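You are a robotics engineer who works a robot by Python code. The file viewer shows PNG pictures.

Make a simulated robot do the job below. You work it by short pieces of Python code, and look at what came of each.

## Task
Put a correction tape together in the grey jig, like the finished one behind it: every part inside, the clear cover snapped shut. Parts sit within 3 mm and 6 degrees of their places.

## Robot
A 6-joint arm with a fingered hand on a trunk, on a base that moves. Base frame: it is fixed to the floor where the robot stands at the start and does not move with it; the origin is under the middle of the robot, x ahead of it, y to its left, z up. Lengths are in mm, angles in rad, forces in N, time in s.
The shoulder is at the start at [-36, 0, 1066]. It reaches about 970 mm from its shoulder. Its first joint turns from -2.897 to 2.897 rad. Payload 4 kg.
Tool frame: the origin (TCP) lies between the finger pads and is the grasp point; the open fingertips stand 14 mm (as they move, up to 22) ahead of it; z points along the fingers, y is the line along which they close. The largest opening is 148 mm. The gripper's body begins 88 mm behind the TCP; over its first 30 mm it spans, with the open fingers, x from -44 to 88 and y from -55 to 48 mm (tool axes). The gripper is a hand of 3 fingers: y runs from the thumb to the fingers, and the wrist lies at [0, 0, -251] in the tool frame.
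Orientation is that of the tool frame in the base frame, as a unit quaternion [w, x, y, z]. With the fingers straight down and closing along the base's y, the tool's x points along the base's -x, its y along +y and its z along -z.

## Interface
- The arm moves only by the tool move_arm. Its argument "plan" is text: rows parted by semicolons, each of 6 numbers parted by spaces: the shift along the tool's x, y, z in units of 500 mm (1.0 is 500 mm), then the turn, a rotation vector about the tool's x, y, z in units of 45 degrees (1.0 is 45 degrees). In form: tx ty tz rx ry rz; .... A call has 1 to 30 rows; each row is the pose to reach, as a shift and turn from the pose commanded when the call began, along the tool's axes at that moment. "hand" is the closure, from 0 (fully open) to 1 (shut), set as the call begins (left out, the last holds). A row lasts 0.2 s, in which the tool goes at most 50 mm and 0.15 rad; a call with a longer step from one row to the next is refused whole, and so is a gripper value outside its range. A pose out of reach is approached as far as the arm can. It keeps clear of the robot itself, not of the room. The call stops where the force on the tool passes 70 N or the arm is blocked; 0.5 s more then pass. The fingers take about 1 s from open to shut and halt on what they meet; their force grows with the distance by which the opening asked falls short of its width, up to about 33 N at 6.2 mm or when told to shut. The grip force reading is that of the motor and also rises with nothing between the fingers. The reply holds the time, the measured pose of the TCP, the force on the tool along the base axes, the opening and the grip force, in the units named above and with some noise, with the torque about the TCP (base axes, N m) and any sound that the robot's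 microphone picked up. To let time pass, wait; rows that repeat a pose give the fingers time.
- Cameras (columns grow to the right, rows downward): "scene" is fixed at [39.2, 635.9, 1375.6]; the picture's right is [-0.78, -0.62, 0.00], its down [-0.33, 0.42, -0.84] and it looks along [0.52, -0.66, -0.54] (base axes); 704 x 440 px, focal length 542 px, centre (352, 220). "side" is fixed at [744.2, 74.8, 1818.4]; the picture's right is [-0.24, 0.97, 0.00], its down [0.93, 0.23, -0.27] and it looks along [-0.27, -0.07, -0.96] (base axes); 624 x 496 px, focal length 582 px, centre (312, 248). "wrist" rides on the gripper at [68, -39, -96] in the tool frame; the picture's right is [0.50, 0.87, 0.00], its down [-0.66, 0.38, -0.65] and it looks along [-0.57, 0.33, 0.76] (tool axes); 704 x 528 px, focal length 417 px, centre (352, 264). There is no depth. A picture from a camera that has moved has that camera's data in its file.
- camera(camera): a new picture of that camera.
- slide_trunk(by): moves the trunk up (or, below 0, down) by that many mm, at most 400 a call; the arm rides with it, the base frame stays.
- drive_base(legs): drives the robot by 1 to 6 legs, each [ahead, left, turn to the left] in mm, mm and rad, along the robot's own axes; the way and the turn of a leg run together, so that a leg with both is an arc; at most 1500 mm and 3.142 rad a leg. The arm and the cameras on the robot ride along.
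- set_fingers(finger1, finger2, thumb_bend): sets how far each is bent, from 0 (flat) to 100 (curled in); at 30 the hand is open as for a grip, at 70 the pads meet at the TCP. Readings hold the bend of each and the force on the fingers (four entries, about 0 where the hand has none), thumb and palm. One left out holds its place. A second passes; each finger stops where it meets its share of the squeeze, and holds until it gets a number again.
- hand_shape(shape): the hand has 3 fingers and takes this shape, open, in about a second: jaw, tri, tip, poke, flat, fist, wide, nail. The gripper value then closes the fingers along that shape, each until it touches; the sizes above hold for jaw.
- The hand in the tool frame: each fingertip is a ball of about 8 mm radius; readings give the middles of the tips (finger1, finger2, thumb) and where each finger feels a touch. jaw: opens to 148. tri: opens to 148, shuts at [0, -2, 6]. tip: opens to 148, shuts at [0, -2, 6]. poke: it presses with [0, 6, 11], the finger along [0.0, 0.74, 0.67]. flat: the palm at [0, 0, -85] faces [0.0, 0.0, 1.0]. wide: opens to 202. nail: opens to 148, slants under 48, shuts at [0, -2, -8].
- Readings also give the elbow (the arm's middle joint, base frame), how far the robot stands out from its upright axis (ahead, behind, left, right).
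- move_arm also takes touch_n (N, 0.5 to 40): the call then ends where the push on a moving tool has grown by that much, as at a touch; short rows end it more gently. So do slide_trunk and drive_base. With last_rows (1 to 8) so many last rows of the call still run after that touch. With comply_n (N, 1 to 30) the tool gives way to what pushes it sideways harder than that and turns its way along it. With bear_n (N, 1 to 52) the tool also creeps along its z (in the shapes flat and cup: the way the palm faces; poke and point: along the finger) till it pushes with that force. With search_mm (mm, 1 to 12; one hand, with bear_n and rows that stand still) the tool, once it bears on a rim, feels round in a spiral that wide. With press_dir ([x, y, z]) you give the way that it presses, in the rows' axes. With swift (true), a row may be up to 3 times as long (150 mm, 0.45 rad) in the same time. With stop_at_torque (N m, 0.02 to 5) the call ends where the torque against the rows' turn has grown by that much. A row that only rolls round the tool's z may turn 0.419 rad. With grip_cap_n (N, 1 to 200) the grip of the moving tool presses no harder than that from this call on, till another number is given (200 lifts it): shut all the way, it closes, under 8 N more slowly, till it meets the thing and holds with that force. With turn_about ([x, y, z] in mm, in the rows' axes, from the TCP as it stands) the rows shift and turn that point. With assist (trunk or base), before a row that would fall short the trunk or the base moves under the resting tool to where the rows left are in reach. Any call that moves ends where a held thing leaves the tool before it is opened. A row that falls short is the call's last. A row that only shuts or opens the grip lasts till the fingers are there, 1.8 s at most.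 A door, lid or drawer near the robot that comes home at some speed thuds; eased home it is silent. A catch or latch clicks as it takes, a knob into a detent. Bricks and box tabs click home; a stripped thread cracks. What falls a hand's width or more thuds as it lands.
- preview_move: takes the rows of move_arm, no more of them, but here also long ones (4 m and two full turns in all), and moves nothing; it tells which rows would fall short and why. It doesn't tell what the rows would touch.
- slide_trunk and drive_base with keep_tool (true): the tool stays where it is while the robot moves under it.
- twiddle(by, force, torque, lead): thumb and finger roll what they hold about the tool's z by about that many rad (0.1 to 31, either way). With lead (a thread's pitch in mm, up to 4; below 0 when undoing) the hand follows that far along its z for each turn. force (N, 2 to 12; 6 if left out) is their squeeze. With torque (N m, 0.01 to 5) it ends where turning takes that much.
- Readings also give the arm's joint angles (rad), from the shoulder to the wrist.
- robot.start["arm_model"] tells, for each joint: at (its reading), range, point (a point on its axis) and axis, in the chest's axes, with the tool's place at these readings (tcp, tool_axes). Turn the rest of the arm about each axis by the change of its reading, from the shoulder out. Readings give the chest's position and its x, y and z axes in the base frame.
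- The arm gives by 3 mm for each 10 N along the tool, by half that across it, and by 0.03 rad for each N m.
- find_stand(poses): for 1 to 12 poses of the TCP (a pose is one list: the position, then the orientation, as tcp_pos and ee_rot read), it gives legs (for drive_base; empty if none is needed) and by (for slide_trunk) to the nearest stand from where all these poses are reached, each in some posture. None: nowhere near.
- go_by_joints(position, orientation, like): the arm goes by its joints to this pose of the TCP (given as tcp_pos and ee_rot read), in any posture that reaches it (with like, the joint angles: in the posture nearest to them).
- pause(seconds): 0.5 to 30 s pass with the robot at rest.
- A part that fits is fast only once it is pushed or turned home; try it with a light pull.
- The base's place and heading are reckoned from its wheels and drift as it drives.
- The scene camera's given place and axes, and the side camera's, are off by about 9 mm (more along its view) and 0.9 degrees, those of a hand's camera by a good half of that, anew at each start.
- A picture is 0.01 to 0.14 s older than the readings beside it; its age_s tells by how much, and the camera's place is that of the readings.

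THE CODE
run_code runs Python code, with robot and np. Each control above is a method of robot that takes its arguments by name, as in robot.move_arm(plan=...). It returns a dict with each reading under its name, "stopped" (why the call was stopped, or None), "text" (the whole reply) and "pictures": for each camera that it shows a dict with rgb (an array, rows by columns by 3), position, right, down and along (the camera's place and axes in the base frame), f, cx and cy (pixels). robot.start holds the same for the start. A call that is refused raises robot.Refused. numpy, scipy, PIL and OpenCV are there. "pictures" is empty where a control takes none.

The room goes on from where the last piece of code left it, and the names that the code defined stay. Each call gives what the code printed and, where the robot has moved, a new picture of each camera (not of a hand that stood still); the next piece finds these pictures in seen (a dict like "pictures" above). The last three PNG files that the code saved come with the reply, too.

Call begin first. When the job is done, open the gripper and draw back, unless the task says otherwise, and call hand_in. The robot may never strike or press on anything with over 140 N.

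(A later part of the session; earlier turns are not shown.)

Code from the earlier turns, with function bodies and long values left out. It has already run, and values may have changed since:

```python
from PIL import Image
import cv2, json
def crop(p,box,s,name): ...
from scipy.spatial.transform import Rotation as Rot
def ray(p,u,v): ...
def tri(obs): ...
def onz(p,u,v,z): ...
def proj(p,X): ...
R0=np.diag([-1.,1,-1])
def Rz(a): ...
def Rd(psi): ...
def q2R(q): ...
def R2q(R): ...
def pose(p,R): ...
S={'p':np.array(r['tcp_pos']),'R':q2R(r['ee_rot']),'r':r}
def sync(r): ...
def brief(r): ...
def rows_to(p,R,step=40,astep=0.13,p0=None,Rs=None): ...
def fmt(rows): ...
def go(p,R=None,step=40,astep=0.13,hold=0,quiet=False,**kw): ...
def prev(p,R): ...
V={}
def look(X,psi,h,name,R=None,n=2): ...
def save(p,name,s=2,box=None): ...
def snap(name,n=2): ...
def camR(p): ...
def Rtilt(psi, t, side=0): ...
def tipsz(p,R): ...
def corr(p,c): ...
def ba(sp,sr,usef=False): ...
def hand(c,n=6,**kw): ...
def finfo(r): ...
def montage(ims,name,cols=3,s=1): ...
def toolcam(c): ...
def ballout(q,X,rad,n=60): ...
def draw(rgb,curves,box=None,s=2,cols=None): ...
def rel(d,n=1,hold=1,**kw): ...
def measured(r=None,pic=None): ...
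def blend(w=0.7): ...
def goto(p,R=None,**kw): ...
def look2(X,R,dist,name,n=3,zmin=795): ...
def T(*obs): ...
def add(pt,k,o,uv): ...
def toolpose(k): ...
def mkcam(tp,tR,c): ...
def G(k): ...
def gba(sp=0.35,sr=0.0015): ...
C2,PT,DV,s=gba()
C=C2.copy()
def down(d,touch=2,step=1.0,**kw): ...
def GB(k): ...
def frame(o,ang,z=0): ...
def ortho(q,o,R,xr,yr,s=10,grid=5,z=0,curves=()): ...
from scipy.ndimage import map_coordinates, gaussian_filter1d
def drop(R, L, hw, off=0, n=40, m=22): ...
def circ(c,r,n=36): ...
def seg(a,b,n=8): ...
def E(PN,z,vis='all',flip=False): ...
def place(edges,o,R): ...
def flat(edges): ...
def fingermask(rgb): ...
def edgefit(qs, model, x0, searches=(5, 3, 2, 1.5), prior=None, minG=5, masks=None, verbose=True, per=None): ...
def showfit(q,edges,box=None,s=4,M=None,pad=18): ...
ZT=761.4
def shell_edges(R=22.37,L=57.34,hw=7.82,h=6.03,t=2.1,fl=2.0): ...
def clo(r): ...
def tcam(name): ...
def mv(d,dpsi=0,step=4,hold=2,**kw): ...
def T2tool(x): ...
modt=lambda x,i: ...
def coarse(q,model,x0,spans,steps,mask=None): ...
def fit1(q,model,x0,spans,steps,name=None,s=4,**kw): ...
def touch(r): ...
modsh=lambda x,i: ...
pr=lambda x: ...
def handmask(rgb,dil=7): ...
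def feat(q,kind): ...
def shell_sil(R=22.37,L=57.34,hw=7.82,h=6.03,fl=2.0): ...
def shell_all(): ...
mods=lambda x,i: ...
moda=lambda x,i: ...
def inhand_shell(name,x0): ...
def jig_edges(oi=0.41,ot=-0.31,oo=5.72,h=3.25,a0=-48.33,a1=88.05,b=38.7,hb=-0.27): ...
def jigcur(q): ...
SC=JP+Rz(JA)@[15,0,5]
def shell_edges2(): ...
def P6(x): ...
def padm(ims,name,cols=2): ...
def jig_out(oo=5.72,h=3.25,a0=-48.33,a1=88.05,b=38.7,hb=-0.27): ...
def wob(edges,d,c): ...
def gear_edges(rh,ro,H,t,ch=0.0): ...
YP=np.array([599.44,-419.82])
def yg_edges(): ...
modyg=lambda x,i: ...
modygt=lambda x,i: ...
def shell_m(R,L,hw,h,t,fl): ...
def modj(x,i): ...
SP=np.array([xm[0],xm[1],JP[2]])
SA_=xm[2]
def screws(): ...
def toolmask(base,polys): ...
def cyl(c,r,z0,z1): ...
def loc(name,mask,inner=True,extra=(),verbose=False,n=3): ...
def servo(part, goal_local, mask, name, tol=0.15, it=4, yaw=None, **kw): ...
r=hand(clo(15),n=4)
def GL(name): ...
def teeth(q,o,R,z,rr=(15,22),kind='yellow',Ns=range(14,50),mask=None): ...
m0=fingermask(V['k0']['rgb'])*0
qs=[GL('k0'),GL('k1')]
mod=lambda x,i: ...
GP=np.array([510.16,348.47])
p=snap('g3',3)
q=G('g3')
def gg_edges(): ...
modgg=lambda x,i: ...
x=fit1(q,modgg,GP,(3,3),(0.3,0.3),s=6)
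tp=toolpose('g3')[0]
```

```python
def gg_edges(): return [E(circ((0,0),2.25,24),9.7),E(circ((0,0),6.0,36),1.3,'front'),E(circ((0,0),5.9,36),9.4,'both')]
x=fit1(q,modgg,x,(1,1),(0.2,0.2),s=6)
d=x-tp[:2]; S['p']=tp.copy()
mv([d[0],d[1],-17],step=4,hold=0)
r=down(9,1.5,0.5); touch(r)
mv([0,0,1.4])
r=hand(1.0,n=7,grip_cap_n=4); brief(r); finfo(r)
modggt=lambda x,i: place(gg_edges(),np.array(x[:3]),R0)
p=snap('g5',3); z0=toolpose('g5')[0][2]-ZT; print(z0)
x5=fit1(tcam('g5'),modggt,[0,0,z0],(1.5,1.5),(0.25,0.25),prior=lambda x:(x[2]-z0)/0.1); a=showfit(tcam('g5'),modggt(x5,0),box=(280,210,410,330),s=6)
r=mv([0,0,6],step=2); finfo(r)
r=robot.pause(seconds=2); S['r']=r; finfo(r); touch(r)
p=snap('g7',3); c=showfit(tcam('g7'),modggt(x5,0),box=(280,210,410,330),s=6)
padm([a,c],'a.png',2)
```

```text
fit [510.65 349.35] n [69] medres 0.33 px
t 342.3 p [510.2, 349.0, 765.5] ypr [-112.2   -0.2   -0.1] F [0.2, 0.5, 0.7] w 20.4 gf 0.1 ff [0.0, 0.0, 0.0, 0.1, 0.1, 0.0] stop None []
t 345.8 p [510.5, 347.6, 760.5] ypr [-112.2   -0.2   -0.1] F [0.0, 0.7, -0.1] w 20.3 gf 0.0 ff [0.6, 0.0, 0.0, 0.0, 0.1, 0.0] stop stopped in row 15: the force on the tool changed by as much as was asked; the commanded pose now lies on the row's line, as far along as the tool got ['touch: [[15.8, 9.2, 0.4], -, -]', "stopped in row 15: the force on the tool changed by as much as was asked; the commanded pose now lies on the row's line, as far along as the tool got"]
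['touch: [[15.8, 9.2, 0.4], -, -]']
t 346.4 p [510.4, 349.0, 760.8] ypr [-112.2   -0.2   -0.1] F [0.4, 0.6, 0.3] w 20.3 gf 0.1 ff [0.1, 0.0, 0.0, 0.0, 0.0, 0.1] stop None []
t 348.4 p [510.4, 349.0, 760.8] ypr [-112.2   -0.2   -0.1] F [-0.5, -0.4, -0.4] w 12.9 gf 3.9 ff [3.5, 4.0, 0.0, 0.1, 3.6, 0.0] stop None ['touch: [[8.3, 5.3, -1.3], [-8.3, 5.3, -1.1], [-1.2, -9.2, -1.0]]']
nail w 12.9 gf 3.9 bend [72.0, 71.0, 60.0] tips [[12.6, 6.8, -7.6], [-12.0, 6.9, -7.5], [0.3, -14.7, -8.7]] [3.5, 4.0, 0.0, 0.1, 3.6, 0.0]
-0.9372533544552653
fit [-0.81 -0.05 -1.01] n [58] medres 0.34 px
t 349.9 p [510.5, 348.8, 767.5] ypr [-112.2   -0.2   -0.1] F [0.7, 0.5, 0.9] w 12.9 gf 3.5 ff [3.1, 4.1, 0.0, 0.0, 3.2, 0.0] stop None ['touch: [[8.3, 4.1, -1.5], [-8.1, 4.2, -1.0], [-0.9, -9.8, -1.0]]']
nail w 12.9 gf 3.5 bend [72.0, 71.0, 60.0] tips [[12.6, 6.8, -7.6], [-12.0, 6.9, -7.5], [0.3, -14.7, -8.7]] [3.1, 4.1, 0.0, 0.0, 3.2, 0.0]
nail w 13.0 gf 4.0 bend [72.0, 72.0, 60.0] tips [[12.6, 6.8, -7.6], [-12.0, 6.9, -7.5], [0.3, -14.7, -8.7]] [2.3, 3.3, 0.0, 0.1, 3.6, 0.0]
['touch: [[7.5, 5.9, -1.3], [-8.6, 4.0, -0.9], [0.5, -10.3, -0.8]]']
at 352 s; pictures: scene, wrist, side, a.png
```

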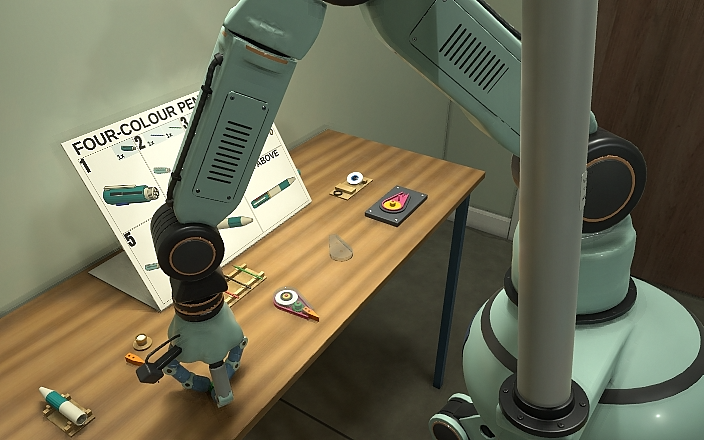

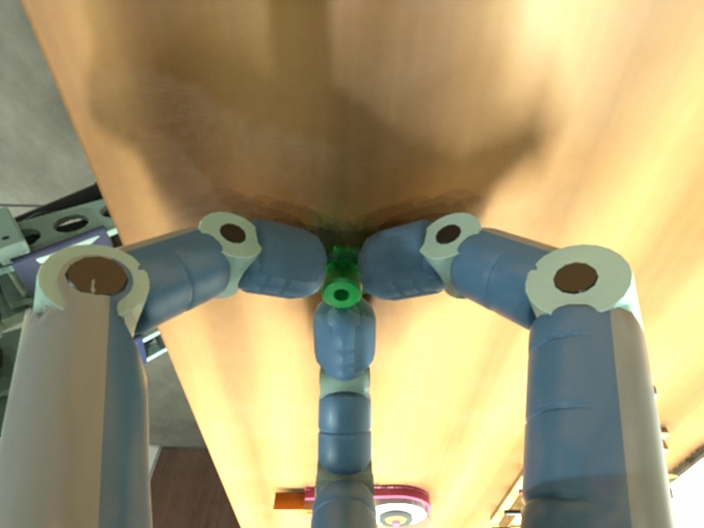

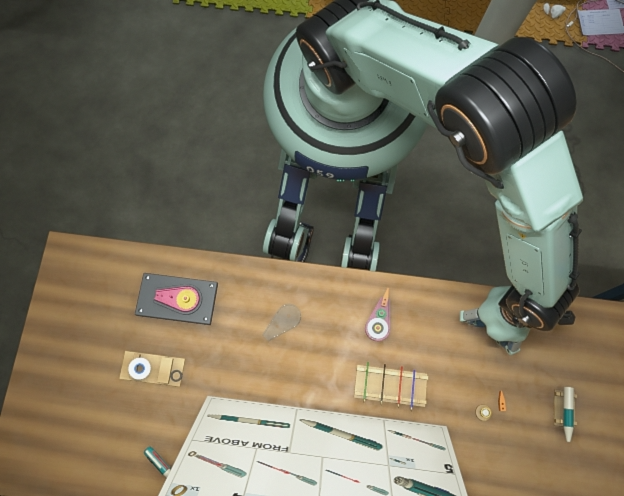

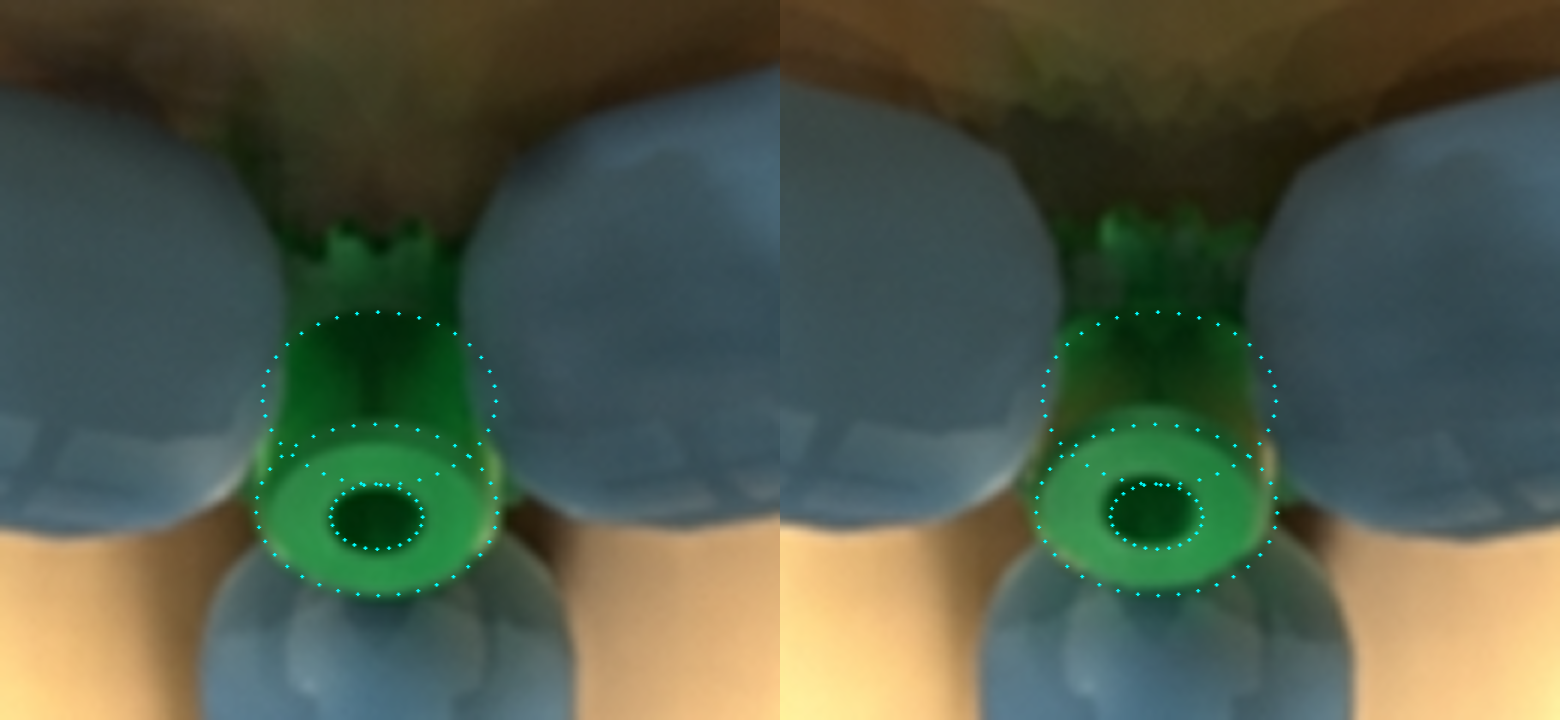

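```python
r=mv([0,0,-3],step=2,hold=0)
r=down(5,1.5,0.5); touch(r)
hand(clo(17.5),n=4)
p=snap('g8',3); z0=toolpose('g8')[0][2]-ZT; print(z0)
x8=fit1(tcam('g8'),modggt,[0,0,z0],(1.5,1.5),(0.25,0.25),prior=lambda x:(x[2]-z0)/0.1)
mv([0,0,1.6])
r=hand(1.0,n=7,grip_cap_n=4); brief(r); finfo(r)
p=snap('g5',3); z0=toolpose('g5')[0][2]-ZT; print(z0)
x5=fit1(tcam('g5'),modggt,[0,0,z0],(1.5,1.5),(0.25,0.25),prior=lambda x:(x[2]-z0)/0.1); a=showfit(tcam('g5'),modggt(x5,0),box=(280,210,410,330),s=6)
r=mv([0,0,6],step=2); finfo(r)
r=robot.pause(seconds=2); S['r']=r; finfo(r); touch(r)
p=snap('g7',3); c=showfit(tcam('g7'),modggt(x5,0),box=(280,210,410,330),s=6)
padm([a,c],'a.png',2)
```

```text
t 352.6 p [510.4, 348.6, 764.6] ypr [-112.2   -0.2   -0.1] F [0.4, 0.2, -0.5] w 13.0 gf 4.0 ff [2.4, 3.3, 0.0, 0.0, 3.7, 0.0] stop None ['touch: [[7.4, 4.8, -0.8], [-8.4, 4.1, -1.6], [0.0, -9.6, -0.8]]']
t 354.9 p [510.0, 347.8, 761.7] ypr [-112.2   -0.2   -0.1] F [0.3, -0.3, 0.7] w 12.5 gf 2.4 ff [3.4, 2.2, 0.0, 0.0, 2.2, 0.1] stop stopped in row 9: the force on the tool changed by as much as was asked; the commanded pose now lies on the row's line, as far along as the tool got ['touch: [[9.2, 5.1, 0.2], [-7.8, 4.9, -1.3], [0.4, -8.9, -0.8]]', "stopped in row 9: the force on the tool changed by as much as was asked; the commanded pose now lies on the row's line, as far along as the tool got"]
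['touch: [[9.2, 5.1, 0.2], [-7.8, 4.9, -1.3], [0.4, -8.9, -0.8]]']
-0.6525539060472738
fit [ 1.22 -0.31 -1.9 ] n [69] medres 0.31 px
t 357.0 p [509.5, 348.4, 761.3] ypr [-112.2   -0.2   -0.1] F [0.7, 0.2, -0.3] w 19.2 gf 0.1 ff [0.0, 0.0, 0.1, 0.0, 0.0, 0.0] stop None []
t 359.0 p [509.6, 348.4, 761.7] ypr [-112.2   -0.2   -0.1] F [0.8, 0.4, 0.3] w 10.5 gf 4.1 ff [1.7, 2.2, 0.0, 0.1, 2.2, 0.0] stop None ['touch: [[4.6, 2.3, -9.2], [-4.9, 2.7, -9.8], [0.6, -6.2, -8.8]]']
nail w 10.5 gf 4.1 bend [73.0, 73.0, 61.0] tips [[11.5, 6.1, -10.0], [-10.3, 5.7, -8.5], [-0.3, -12.2, -9.3]] [1.7, 2.2, 0.0, 0.1, 2.2, 0.0]
0.13313530184711908
fit [-0.66  0.44  0.13] n [42] medres 0.30 px
t 360.3 p [509.9, 348.5, 768.8] ypr [-112.2   -0.2   -0.1] F [0.8, 1.4, 0.3] w 10.5 gf 4.2 ff [1.8, 2.1, 0.0, 0.0, 2.2, 0.0] stop None ['touch: [[5.1, 2.7, -9.3], [-5.0, 2.6, -9.4], [0.1, -5.5, -9.0]]']
nail w 10.5 gf 4.2 bend [73.0, 73.0, 61.0] tips [[11.5, 6.1, -10.0], [-10.3, 5.7, -8.5], [-0.3, -12.2, -9.3]] [1.8, 2.1, 0.0, 0.0, 2.2, 0.0]
nail w 10.8 gf 3.8 bend [72.0, 73.0, 61.0] tips [[11.1, 6.3, -8.4], [-10.3, 5.7, -8.5], [-0.6, -11.9, -9.6]] [1.8, 2.1, 0.1, 0.1, 2.1, 0.1]
['touch: [[6.4, 3.0, -7.5], [-5.7, 2.2, -8.3], [-0.2, -4.7, -8.7]]']
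at 362 s; pictures: scene, wrist, side, a.png
```

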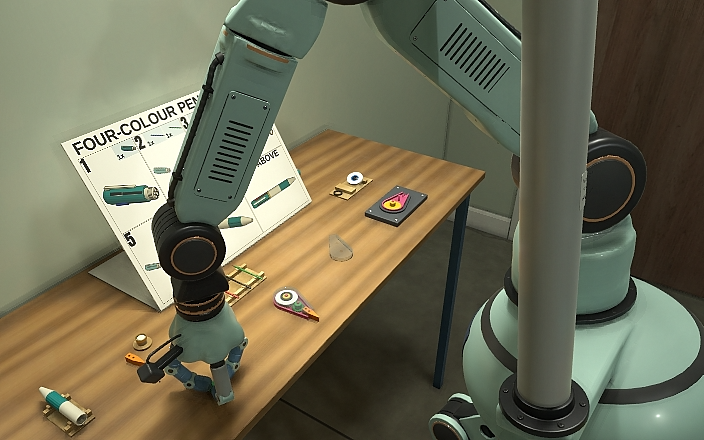

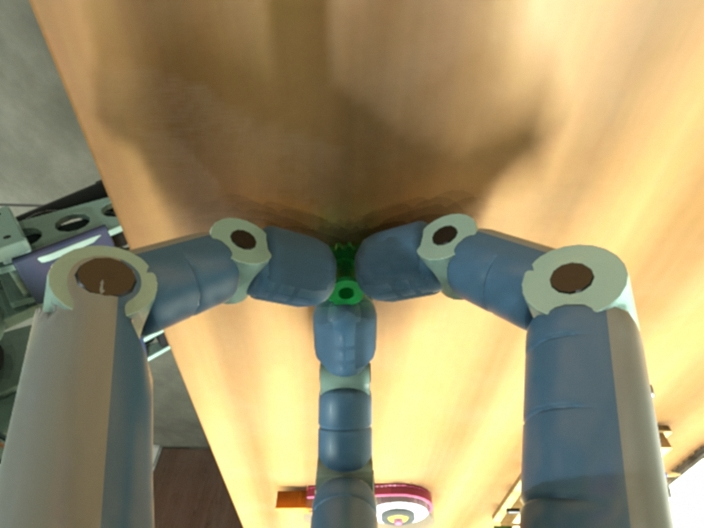

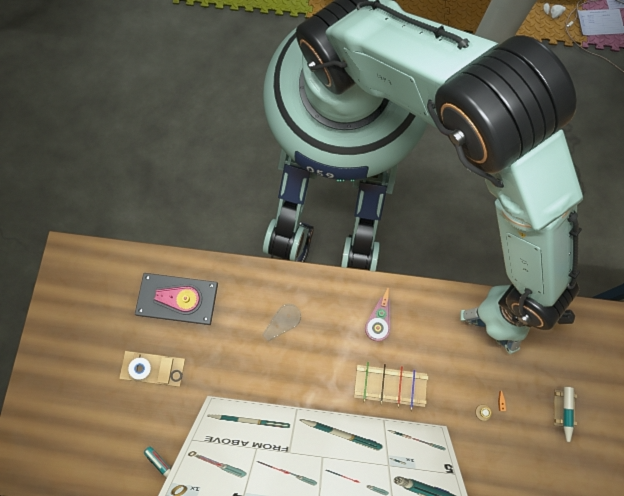

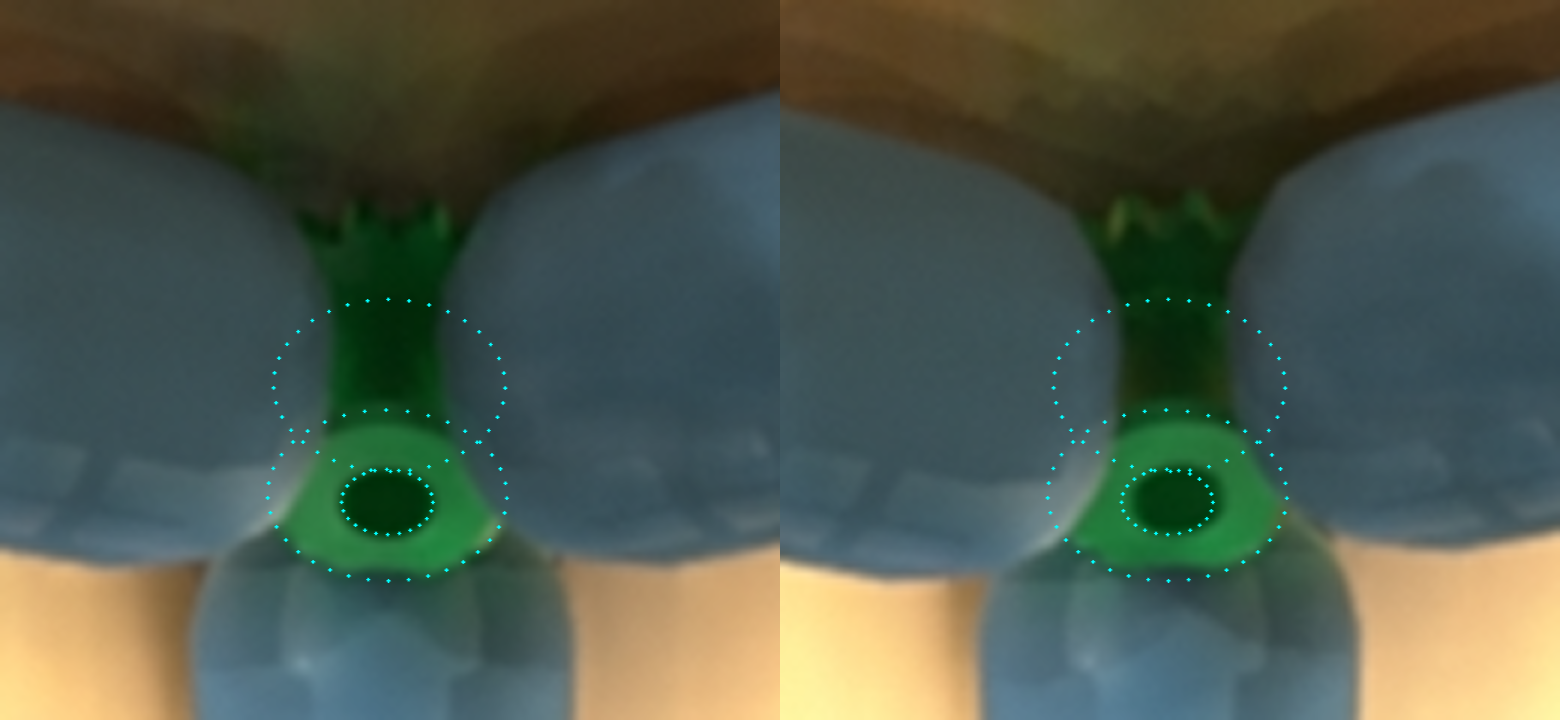

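```python
XG=x5.copy()
mv([0,0,20],step=6,hold=0); snap('g9',1); mv([0,0,35],step=10,hold=0)
P2=SP+Rz(SA_)@[27.9,0,0]
go([570,-100,825],Rd(-106),step=25)
goto([P2[0],P2[1],815],Rd(-106),step=20); finfo(S['r'])
snap('g10',4)
xg=edgefit([tcam('g10')],modggt,XG,searches=(3,2,1.5),prior=lambda x:(x[2]-XG[2])/0.05)
MK=toolmask(handmask(V['g9']['rgb']),[cyl(xg[:2],12.5,0.5,-3),cyl(xg[:2],8,0,-11)]); MK[300:,:160]=1; MK[300:,520:]=1
tp,tR=loc('g10',MK,verbose=True,n=0,inner=False); print(Rz(SA_).T@(tp+tR@xg-loc.S[0]))
qq=tcam('g10'); qq['rgb']=np.clip(255*(qq['rgb']/255.)**0.6,0,255).astype(np.uint8)
a=ortho(qq,xg,R0@Rz(210),(-8,16),(-10,10),35,z=1.3,grid=2)
padm([loc.im,a],'a.png',2)
```

```text
t 363.5 p [509.4, 347.6, 788.6] ypr [-112.2   -0.2   -0.1] F [0.2, 0.1, 1.2] w 11.6 gf 3.6 ff [1.9, 2.0, 0.0, 0.0, 2.0, 0.0] stop None ['touch: [[5.2, 3.4, -9.0], [-4.9, 2.4, -9.1], [-0.5, -6.2, -9.4]]']
t 364.7 p [510.5, 348.7, 823.6] ypr [-112.2   -0.2   -0.1] F [0.5, 0.0, 0.6] w 11.6 gf 4.1 ff [1.9, 2.0, 0.0, 0.0, 2.2, 0.0] stop None ['touch: [[5.2, 3.4, -8.7], [-4.7, 2.9, -8.9], [0.1, -5.2, -8.6]]']
t 369.0 p [570.7, -98.6, 825.9] ypr [-106.     0.1    0.1] F [0.3, 0.0, -0.4] w 10.5 gf 4.1 ff [1.7, 2.2, 0.1, 0.0, 2.2, 0.0] stop None ['touch: [[5.8, 3.2, -8.5], [-5.2, 3.0, -8.8], [0.0, -6.2, -8.8]]']
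t 371.7 p [600.0, -225.9, 813.2] ypr [-106.    -0.1    0.1] F [-0.1, -0.6, -0.2] w 10.9 gf 4.0 ff [1.9, 2.0, 0.1, 0.1, 1.9, 0.0] stop None ['touch: [[4.7, 3.8, -9.3], [-5.1, 2.9, -9.0], [-0.3, -4.9, -9.0]]']
nail w 10.9 gf 4.0 bend [73.0, 73.0, 61.0] tips [[11.1, 6.8, -8.5], [-11.2, 6.9, -8.6], [-0.2, -12.5, -9.0]] [1.9, 2.0, 0.1, 0.1, 1.9, 0.0]
fit [-0.81  1.    0.12] n [42] medres 0.31 px
fit [-0.16 -0.72 -0.67 -0.01  0.01  0.02  0.11  0.1   0.1 ] n [107] medres 0.10 px
[29.22  1.49 41.97]
at 372 s; pictures: scene, wrist, side, a.png
```

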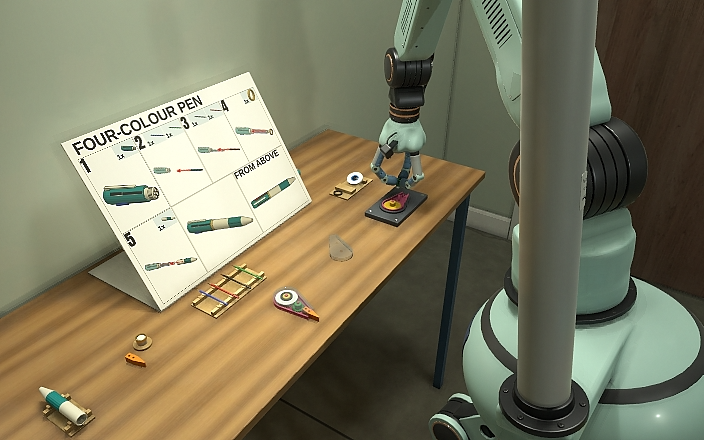

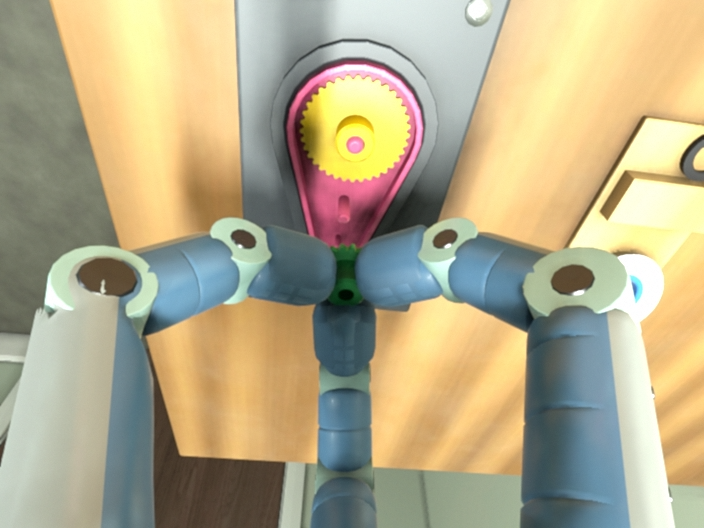

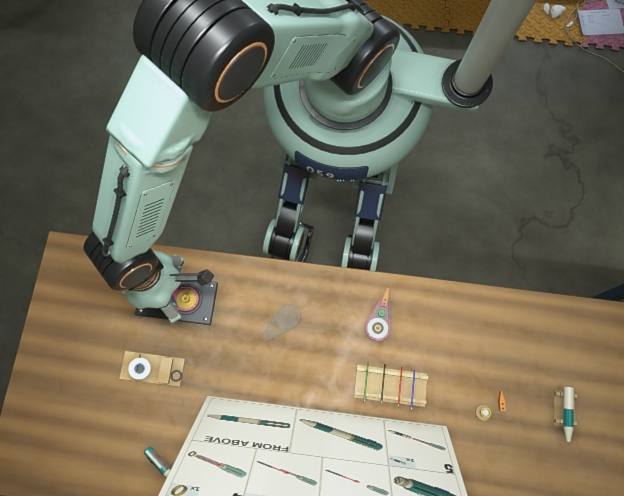

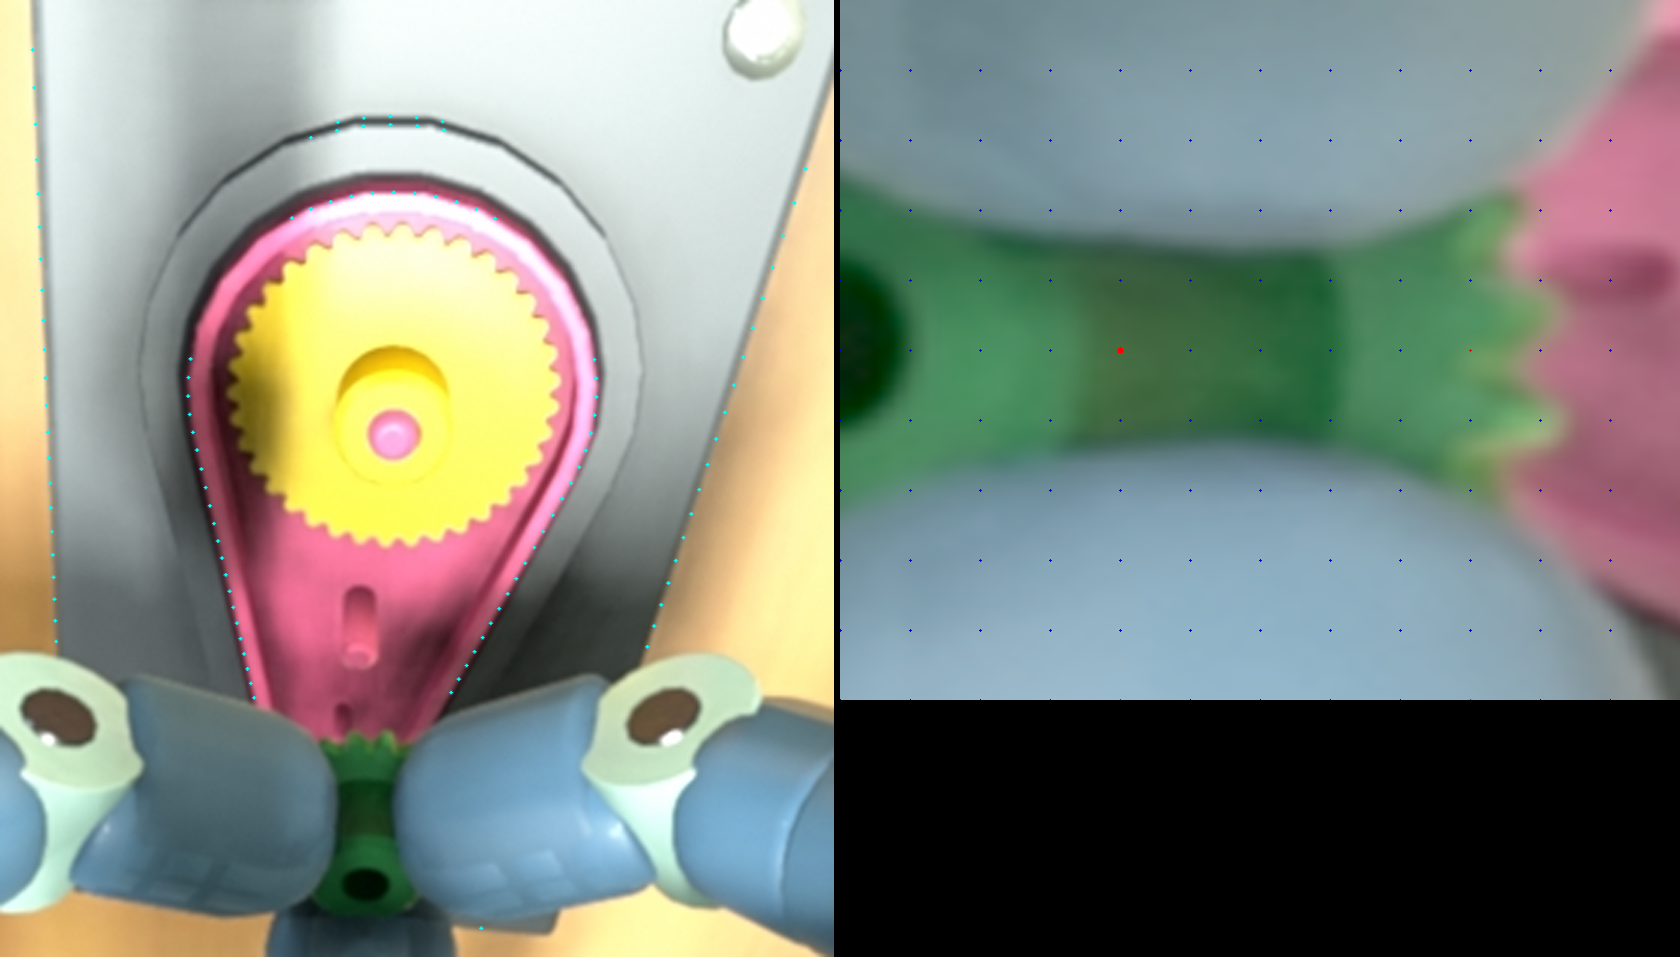

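```python
def posts(): return [E(circ((27.9,0),2,16),2.3,'front'),E(circ((27.9,0),1.5,16),14.2),E(circ((45.85,0),1.2,10),2.3,'front'),E(circ((0,0),2.0,16),14.2)]
b=showfit(GL('g10'),place(posts(),*[loc.S[0],Rz(loc.S[1])]),s=6,pad=15)
XG=xg+np.array([0.43,-0.25,0])
servo(XG,[27.9,0,17.5],MK,'g11',yaw=SA_+103.4,inner=False)
xg2=edgefit([tcam('g11')],modggt,xg,searches=(3,2,1.5),prior=lambda x:(x[2]-XG[2])/0.05)
padm([b,loc.im],'a.png',2)
```

```text
err [ -1.44   0.67 -24.45] dpsi 2.75 tilt [-0.06  0.1 ] reading-loc [-0.16 -0.72 -0.64]
  err [-0.29  0.85 -1.22] dpsi -0.22 tilt [ 0.18 -0.1 ] reading-loc [ 0.48 -0.39 -1.29]
  err [ 0.71 -0.36  0.43] dpsi -0.21 tilt [ 0.18 -0.08] reading-loc [ 0.16  0.09 -0.49]
  err [0.15 0.44 0.43] dpsi 0.31 tilt [0.21 0.  ] reading-loc [ 0.14  0.15 -0.72]
fit [0.2  0.85 0.11] n [40] medres 0.32 px
at 375 s; pictures: scene, wrist, side, a.png
```

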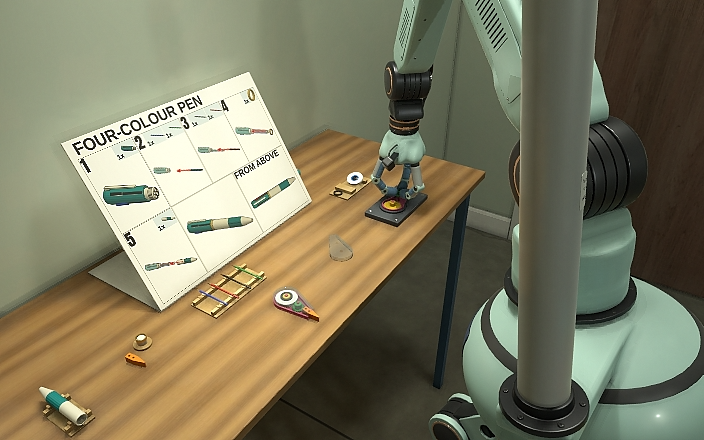

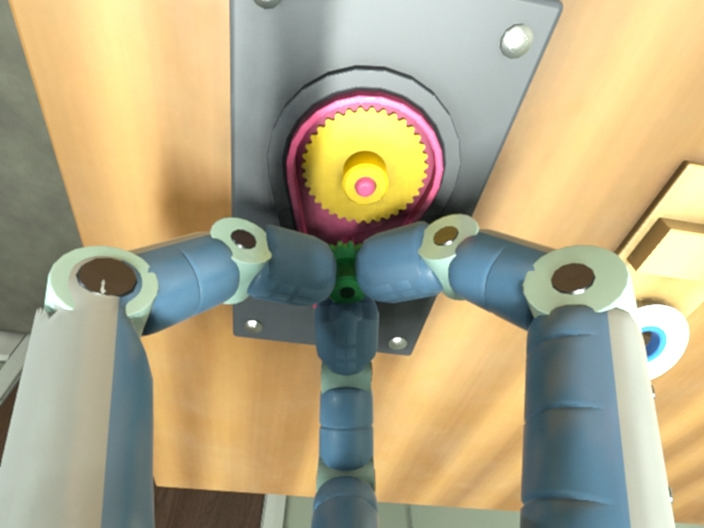

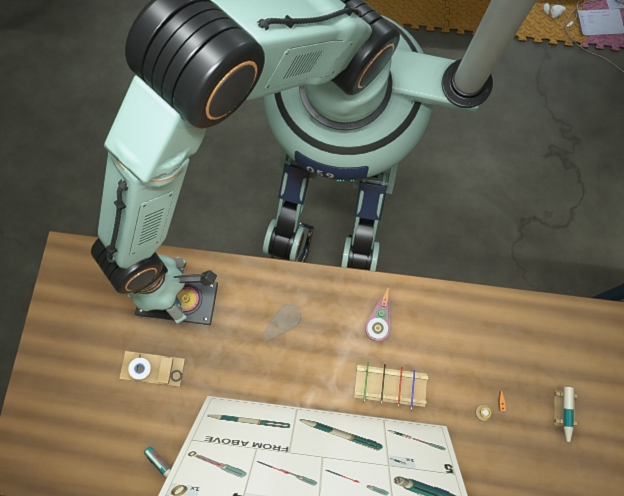

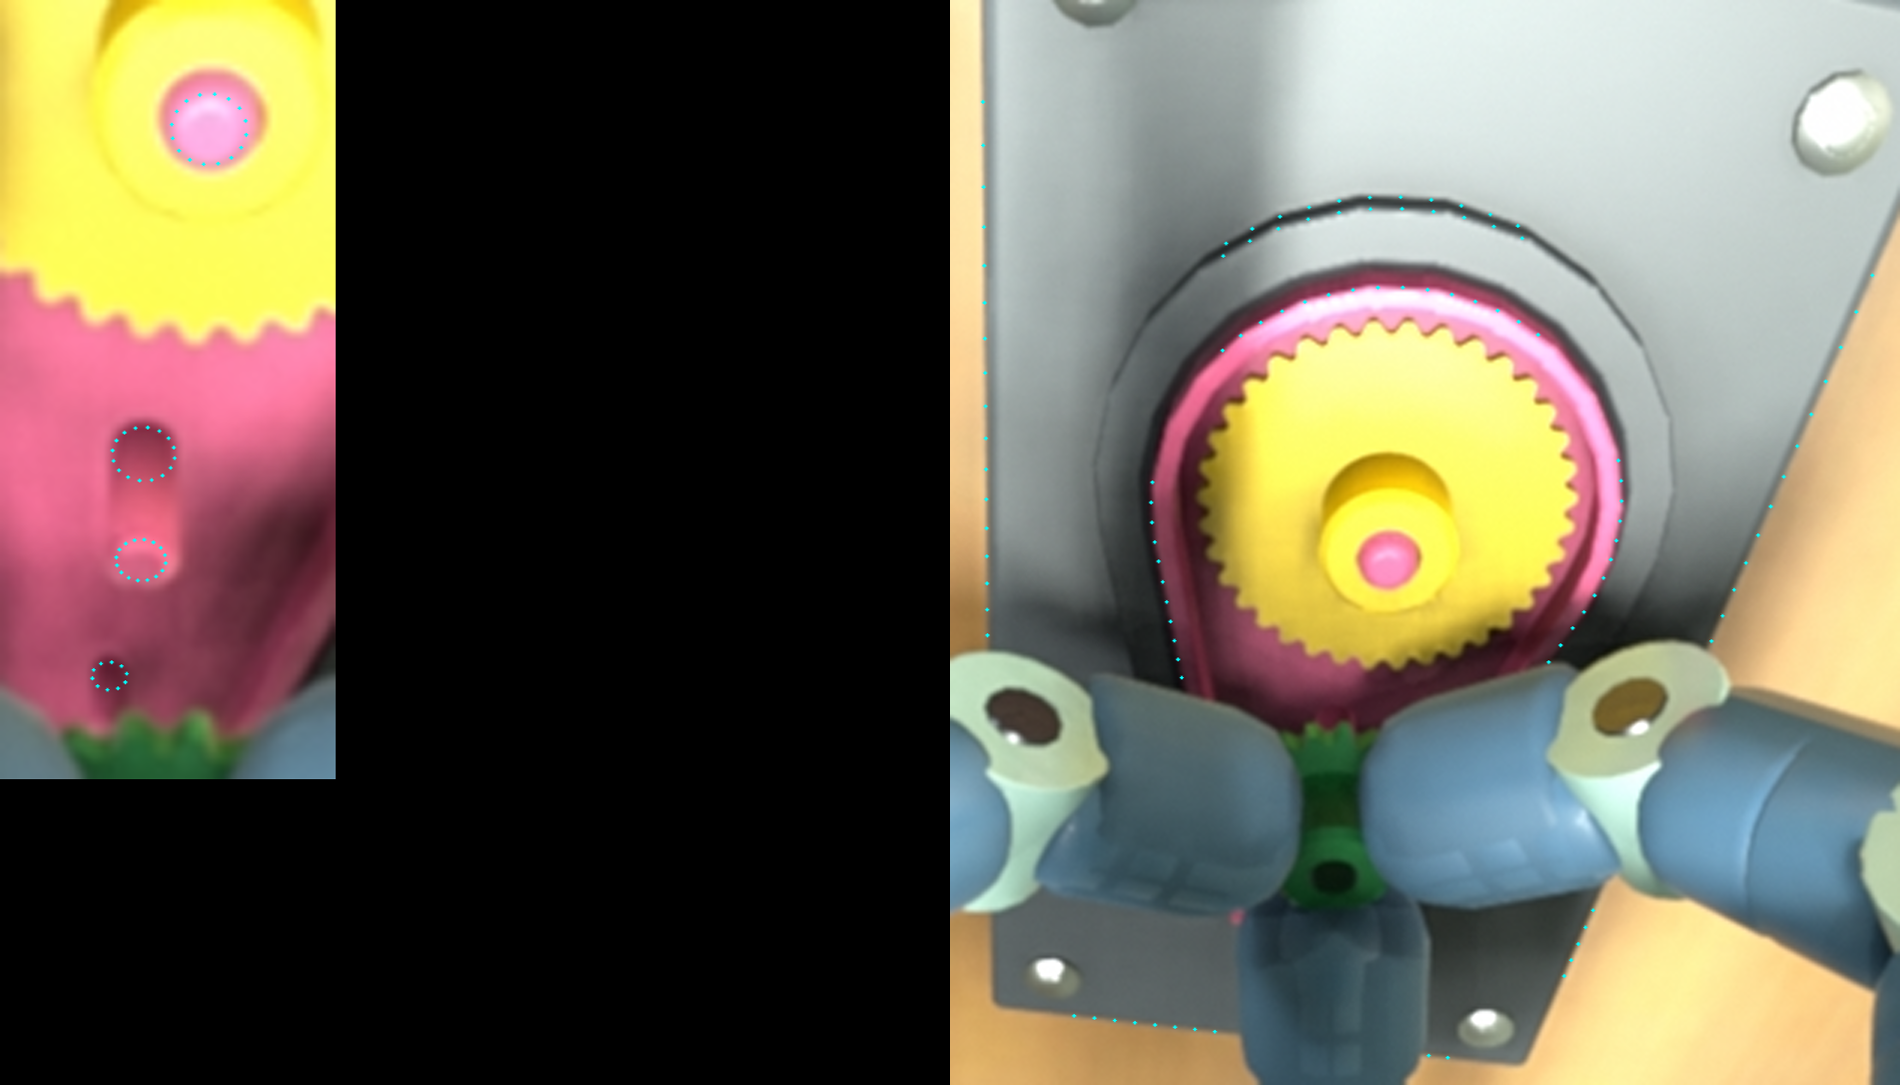

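```python
def servo(partfn,goal_local,mask,name,tol=0.2,it=4,yaw=None,gain=0.9,**kw):
    for k in range(it):
        tp,tR=loc(name,mask,**kw); part=partfn(name); yw=yaw(part) if callable(yaw) else yaw; part=np.array(part[:3])
        o,ang=loc.S; e=o+Rz(ang)@np.array(goal_local,float)-(tp+tR@part)
        ypr=Rot.from_matrix(tR@R0.T).as_euler('ZYX',degrees=True)
        dpsi=0 if yw is None else (ang-yw-ypr[0]+180)%360-180
        print('  part',part,'err',e,'dpsi %.2f'%dpsi,'tilt',ypr[1:])
        S['p']=tp.copy(); S['R']=tR.copy()
        if (np.linalg.norm(e[:2])<tol and abs(e[2])<0.8 and abs(dpsi)<0.6) or k==it-1: break
        Rn=Rz(dpsi)@tR; go(tp+e*(gain if np.linalg.norm(e)<2 else 1)+tR@part-Rn@part,Rn,step=5,hold=2,quiet=True)
    return e
st={'x':xg2}
def gpart(name):
    st['x']=edgefit([tcam(name)],modggt,st['x'],searches=(4,2,1.5),prior=lambda x:(x[2]-0.12)/0.05,verbose=False); return st['x']+[0.35,-0.2,0]
e=servo(gpart,[27.9,0,16],MK,'g12',inner=False,it=5)
r=down(12,1.5,0.5); touch(r)
tp,tR=loc('g13',MK,inner=False); print(Rz(SA_).T@(tp+tR@gpart('g13')-loc.S[0]))
save(V['g13'],'a.png',5,(230,150,460,340))
```

```text
part [0.54 0.61 0.11] err [ 0.06 -0.48 -1.08] dpsi 0.00 tilt [0.19 0.01]
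  part [0.6  0.52 0.11] err [-1.49 -0.36 -0.07] dpsi 0.00 tilt [ 0.2  -0.07]
  part [0.62 0.55 0.11] err [ 0.97  0.02 -0.02] dpsi 0.00 tilt [ 0.2  -0.01]
  part [0.63 0.59 0.11] err [-0.   -0.66 -0.1 ] dpsi 0.00 tilt [ 0.18 -0.07]
  part [0.64 0.54 0.12] err [-0.05  0.59 -0.02] dpsi 0.00 tilt [ 0.19 -0.04]
t 382.8 p [598.8, -226.4, 778.9] ypr [-103.6    0.     0. ] F [0.6, 0.1, 0.4] w 10.1 gf 2.9 ff [2.2, 1.8, 0.1, 0.1, 1.3, 0.0] stop stopped in row 21: the force on the tool changed by as much as was asked; the commanded pose now lies on the row's line, as far along as the tool got ['touch: [[6.0, 4.4, -7.1], [-6.2, 3.0, -8.3], [-0.2, -5.6, -8.5]]', "stopped in row 21: the force on the tool changed by as much as was asked; the commanded pose now lies on the row's line, as far along as the tool got"]
['touch: [[6.0, 4.4, -7.1], [-6.2, 3.0, -8.3], [-0.2, -5.6, -8.5]]']
[27.35 -0.17  6.07]
at 383 s; pictures: scene, wrist, side, a.png
```

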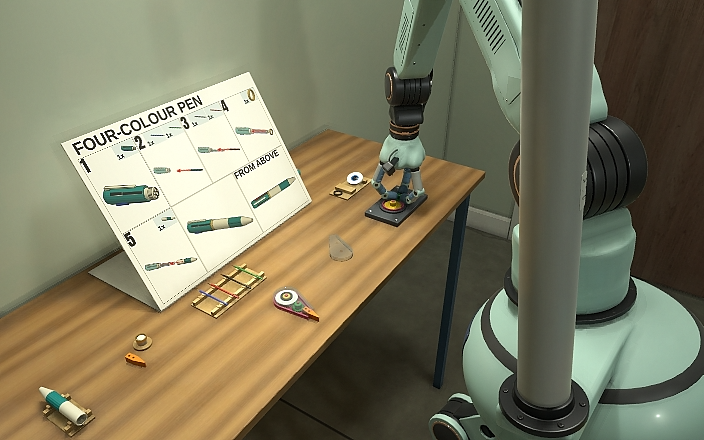

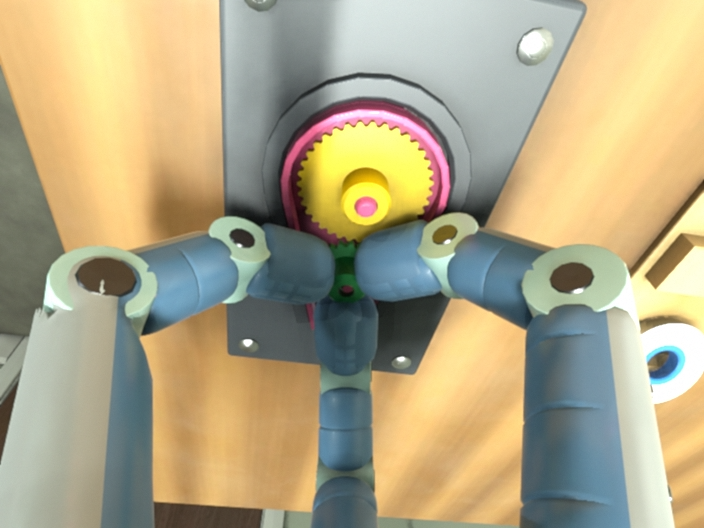

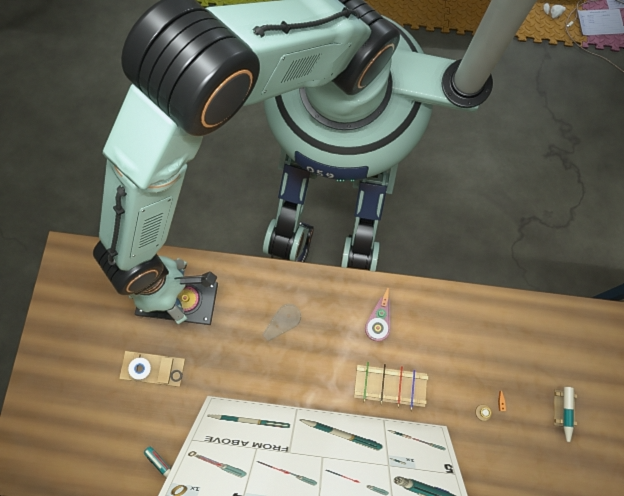

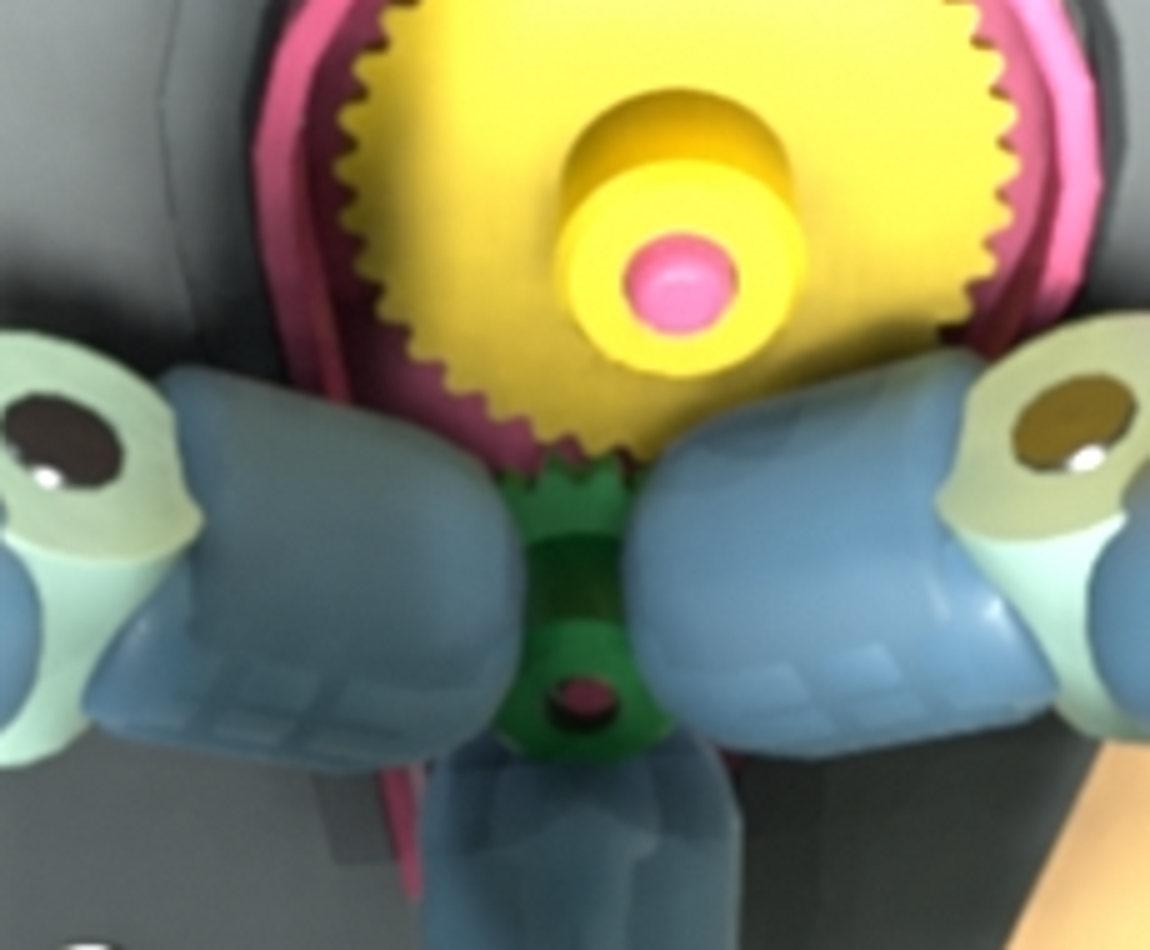

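```python
mv([0,0,0.5])
r=hand(clo(14.5),n=4); brief(r)
mv([0,0,25],step=4)
goto([SP[0],SP[1]-10,830],Rd(-104),step=10)
hand(clo(60),n=5)
p=look2(SC,Rd(-120),58,'k2',zmin=800); a=draw(p['rgb'],[],(230,170,480,370),4)
p=look2(SC,Rd(-30),58,'k3',zmin=800); b=draw(p['rgb'],[],(230,170,480,370),4); padm([a,b],'a.png')
for k in ('k2','k3'): loc(k,m0,inner=False,n=0,verbose=True)
qs=[GL('k2'),GL('k3')]
mod=lambda x,i: place(gg_edges()[1:],np.array(x[:3]),np.eye(3))
x=edgefit(qs,mod,P2+[0,0,2.5],searches=(3,2,1.5)); print('green in shell',Rz(SA_).T@(x-SP))
```

```text
t 383.5 p [598.9, -226.4, 778.9] ypr [-103.6    0.     0. ] F [0.9, 0.0, 0.5] w 10.2 gf 3.1 ff [2.1, 1.6, 0.0, 0.0, 1.3, 0.1] stop None ['touch: [[6.1, 3.6, -7.9], [-6.7, 3.1, -8.1], [-0.3, -4.6, -9.4]]']
t 384.5 p [598.8, -226.4, 778.9] ypr [-103.6    0.     0. ] F [-1.3, 0.0, 0.9] w 12.6 gf 0.1 ff [0.1, 0.2, 0.1, 0.0, 0.0, 0.0] stop None ['touch: [-, [-14.3, 7.2, -3.0], -]']
t 386.5 p [599.1, -228.2, 804.9] ypr [-103.6    0.     0. ] F [0.7, -0.4, -0.2] w 12.5 gf 0.0 ff [0.1, 0.1, 0.1, 0.1, 0.1, 0.0] stop None []
t 387.8 p [597.3, -207.7, 829.6] ypr [-104.1   -0.2    0. ] F [0.2, -0.1, 0.5] w 12.5 gf 0.0 ff [0.0, 0.0, 0.0, 0.0, 0.0, 0.0] stop None []
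t 391.7 p [595.8, -180.0, 818.2] ypr [-120.2   -0.2    0. ] F [0.0, 0.4, -0.5] w 103.2 gf 0.1 ff [0.1, 0.0, 0.1, 0.0, 0.0, 0.0] stop None []
t 395.5 p [565.4, -213.6, 819.3] ypr [-29.8  -0.3  -0.1] F [-0.3, -0.2, -0.8] w 103.2 gf 0.1 ff [0.0, 0.0, 0.1, 0.0, 0.0, 0.0] stop None []
fit [ 0.32  0.54  0.   -0.09 -0.07  0.13 -0.07 -1.21  0.27] n [190] medres 0.11 px
fit [-0.54  0.24  0.96  0.11 -0.05  0.02 -0.   -1.08  0.58] n [220] medres 0.12 px
fit [ 599.69 -225.73  775.82] n [48, 46] medres 0.33 px
green in shell [28.64  0.01  2.72]
at 396 s; pictures: scene, wrist, side, a.png
```

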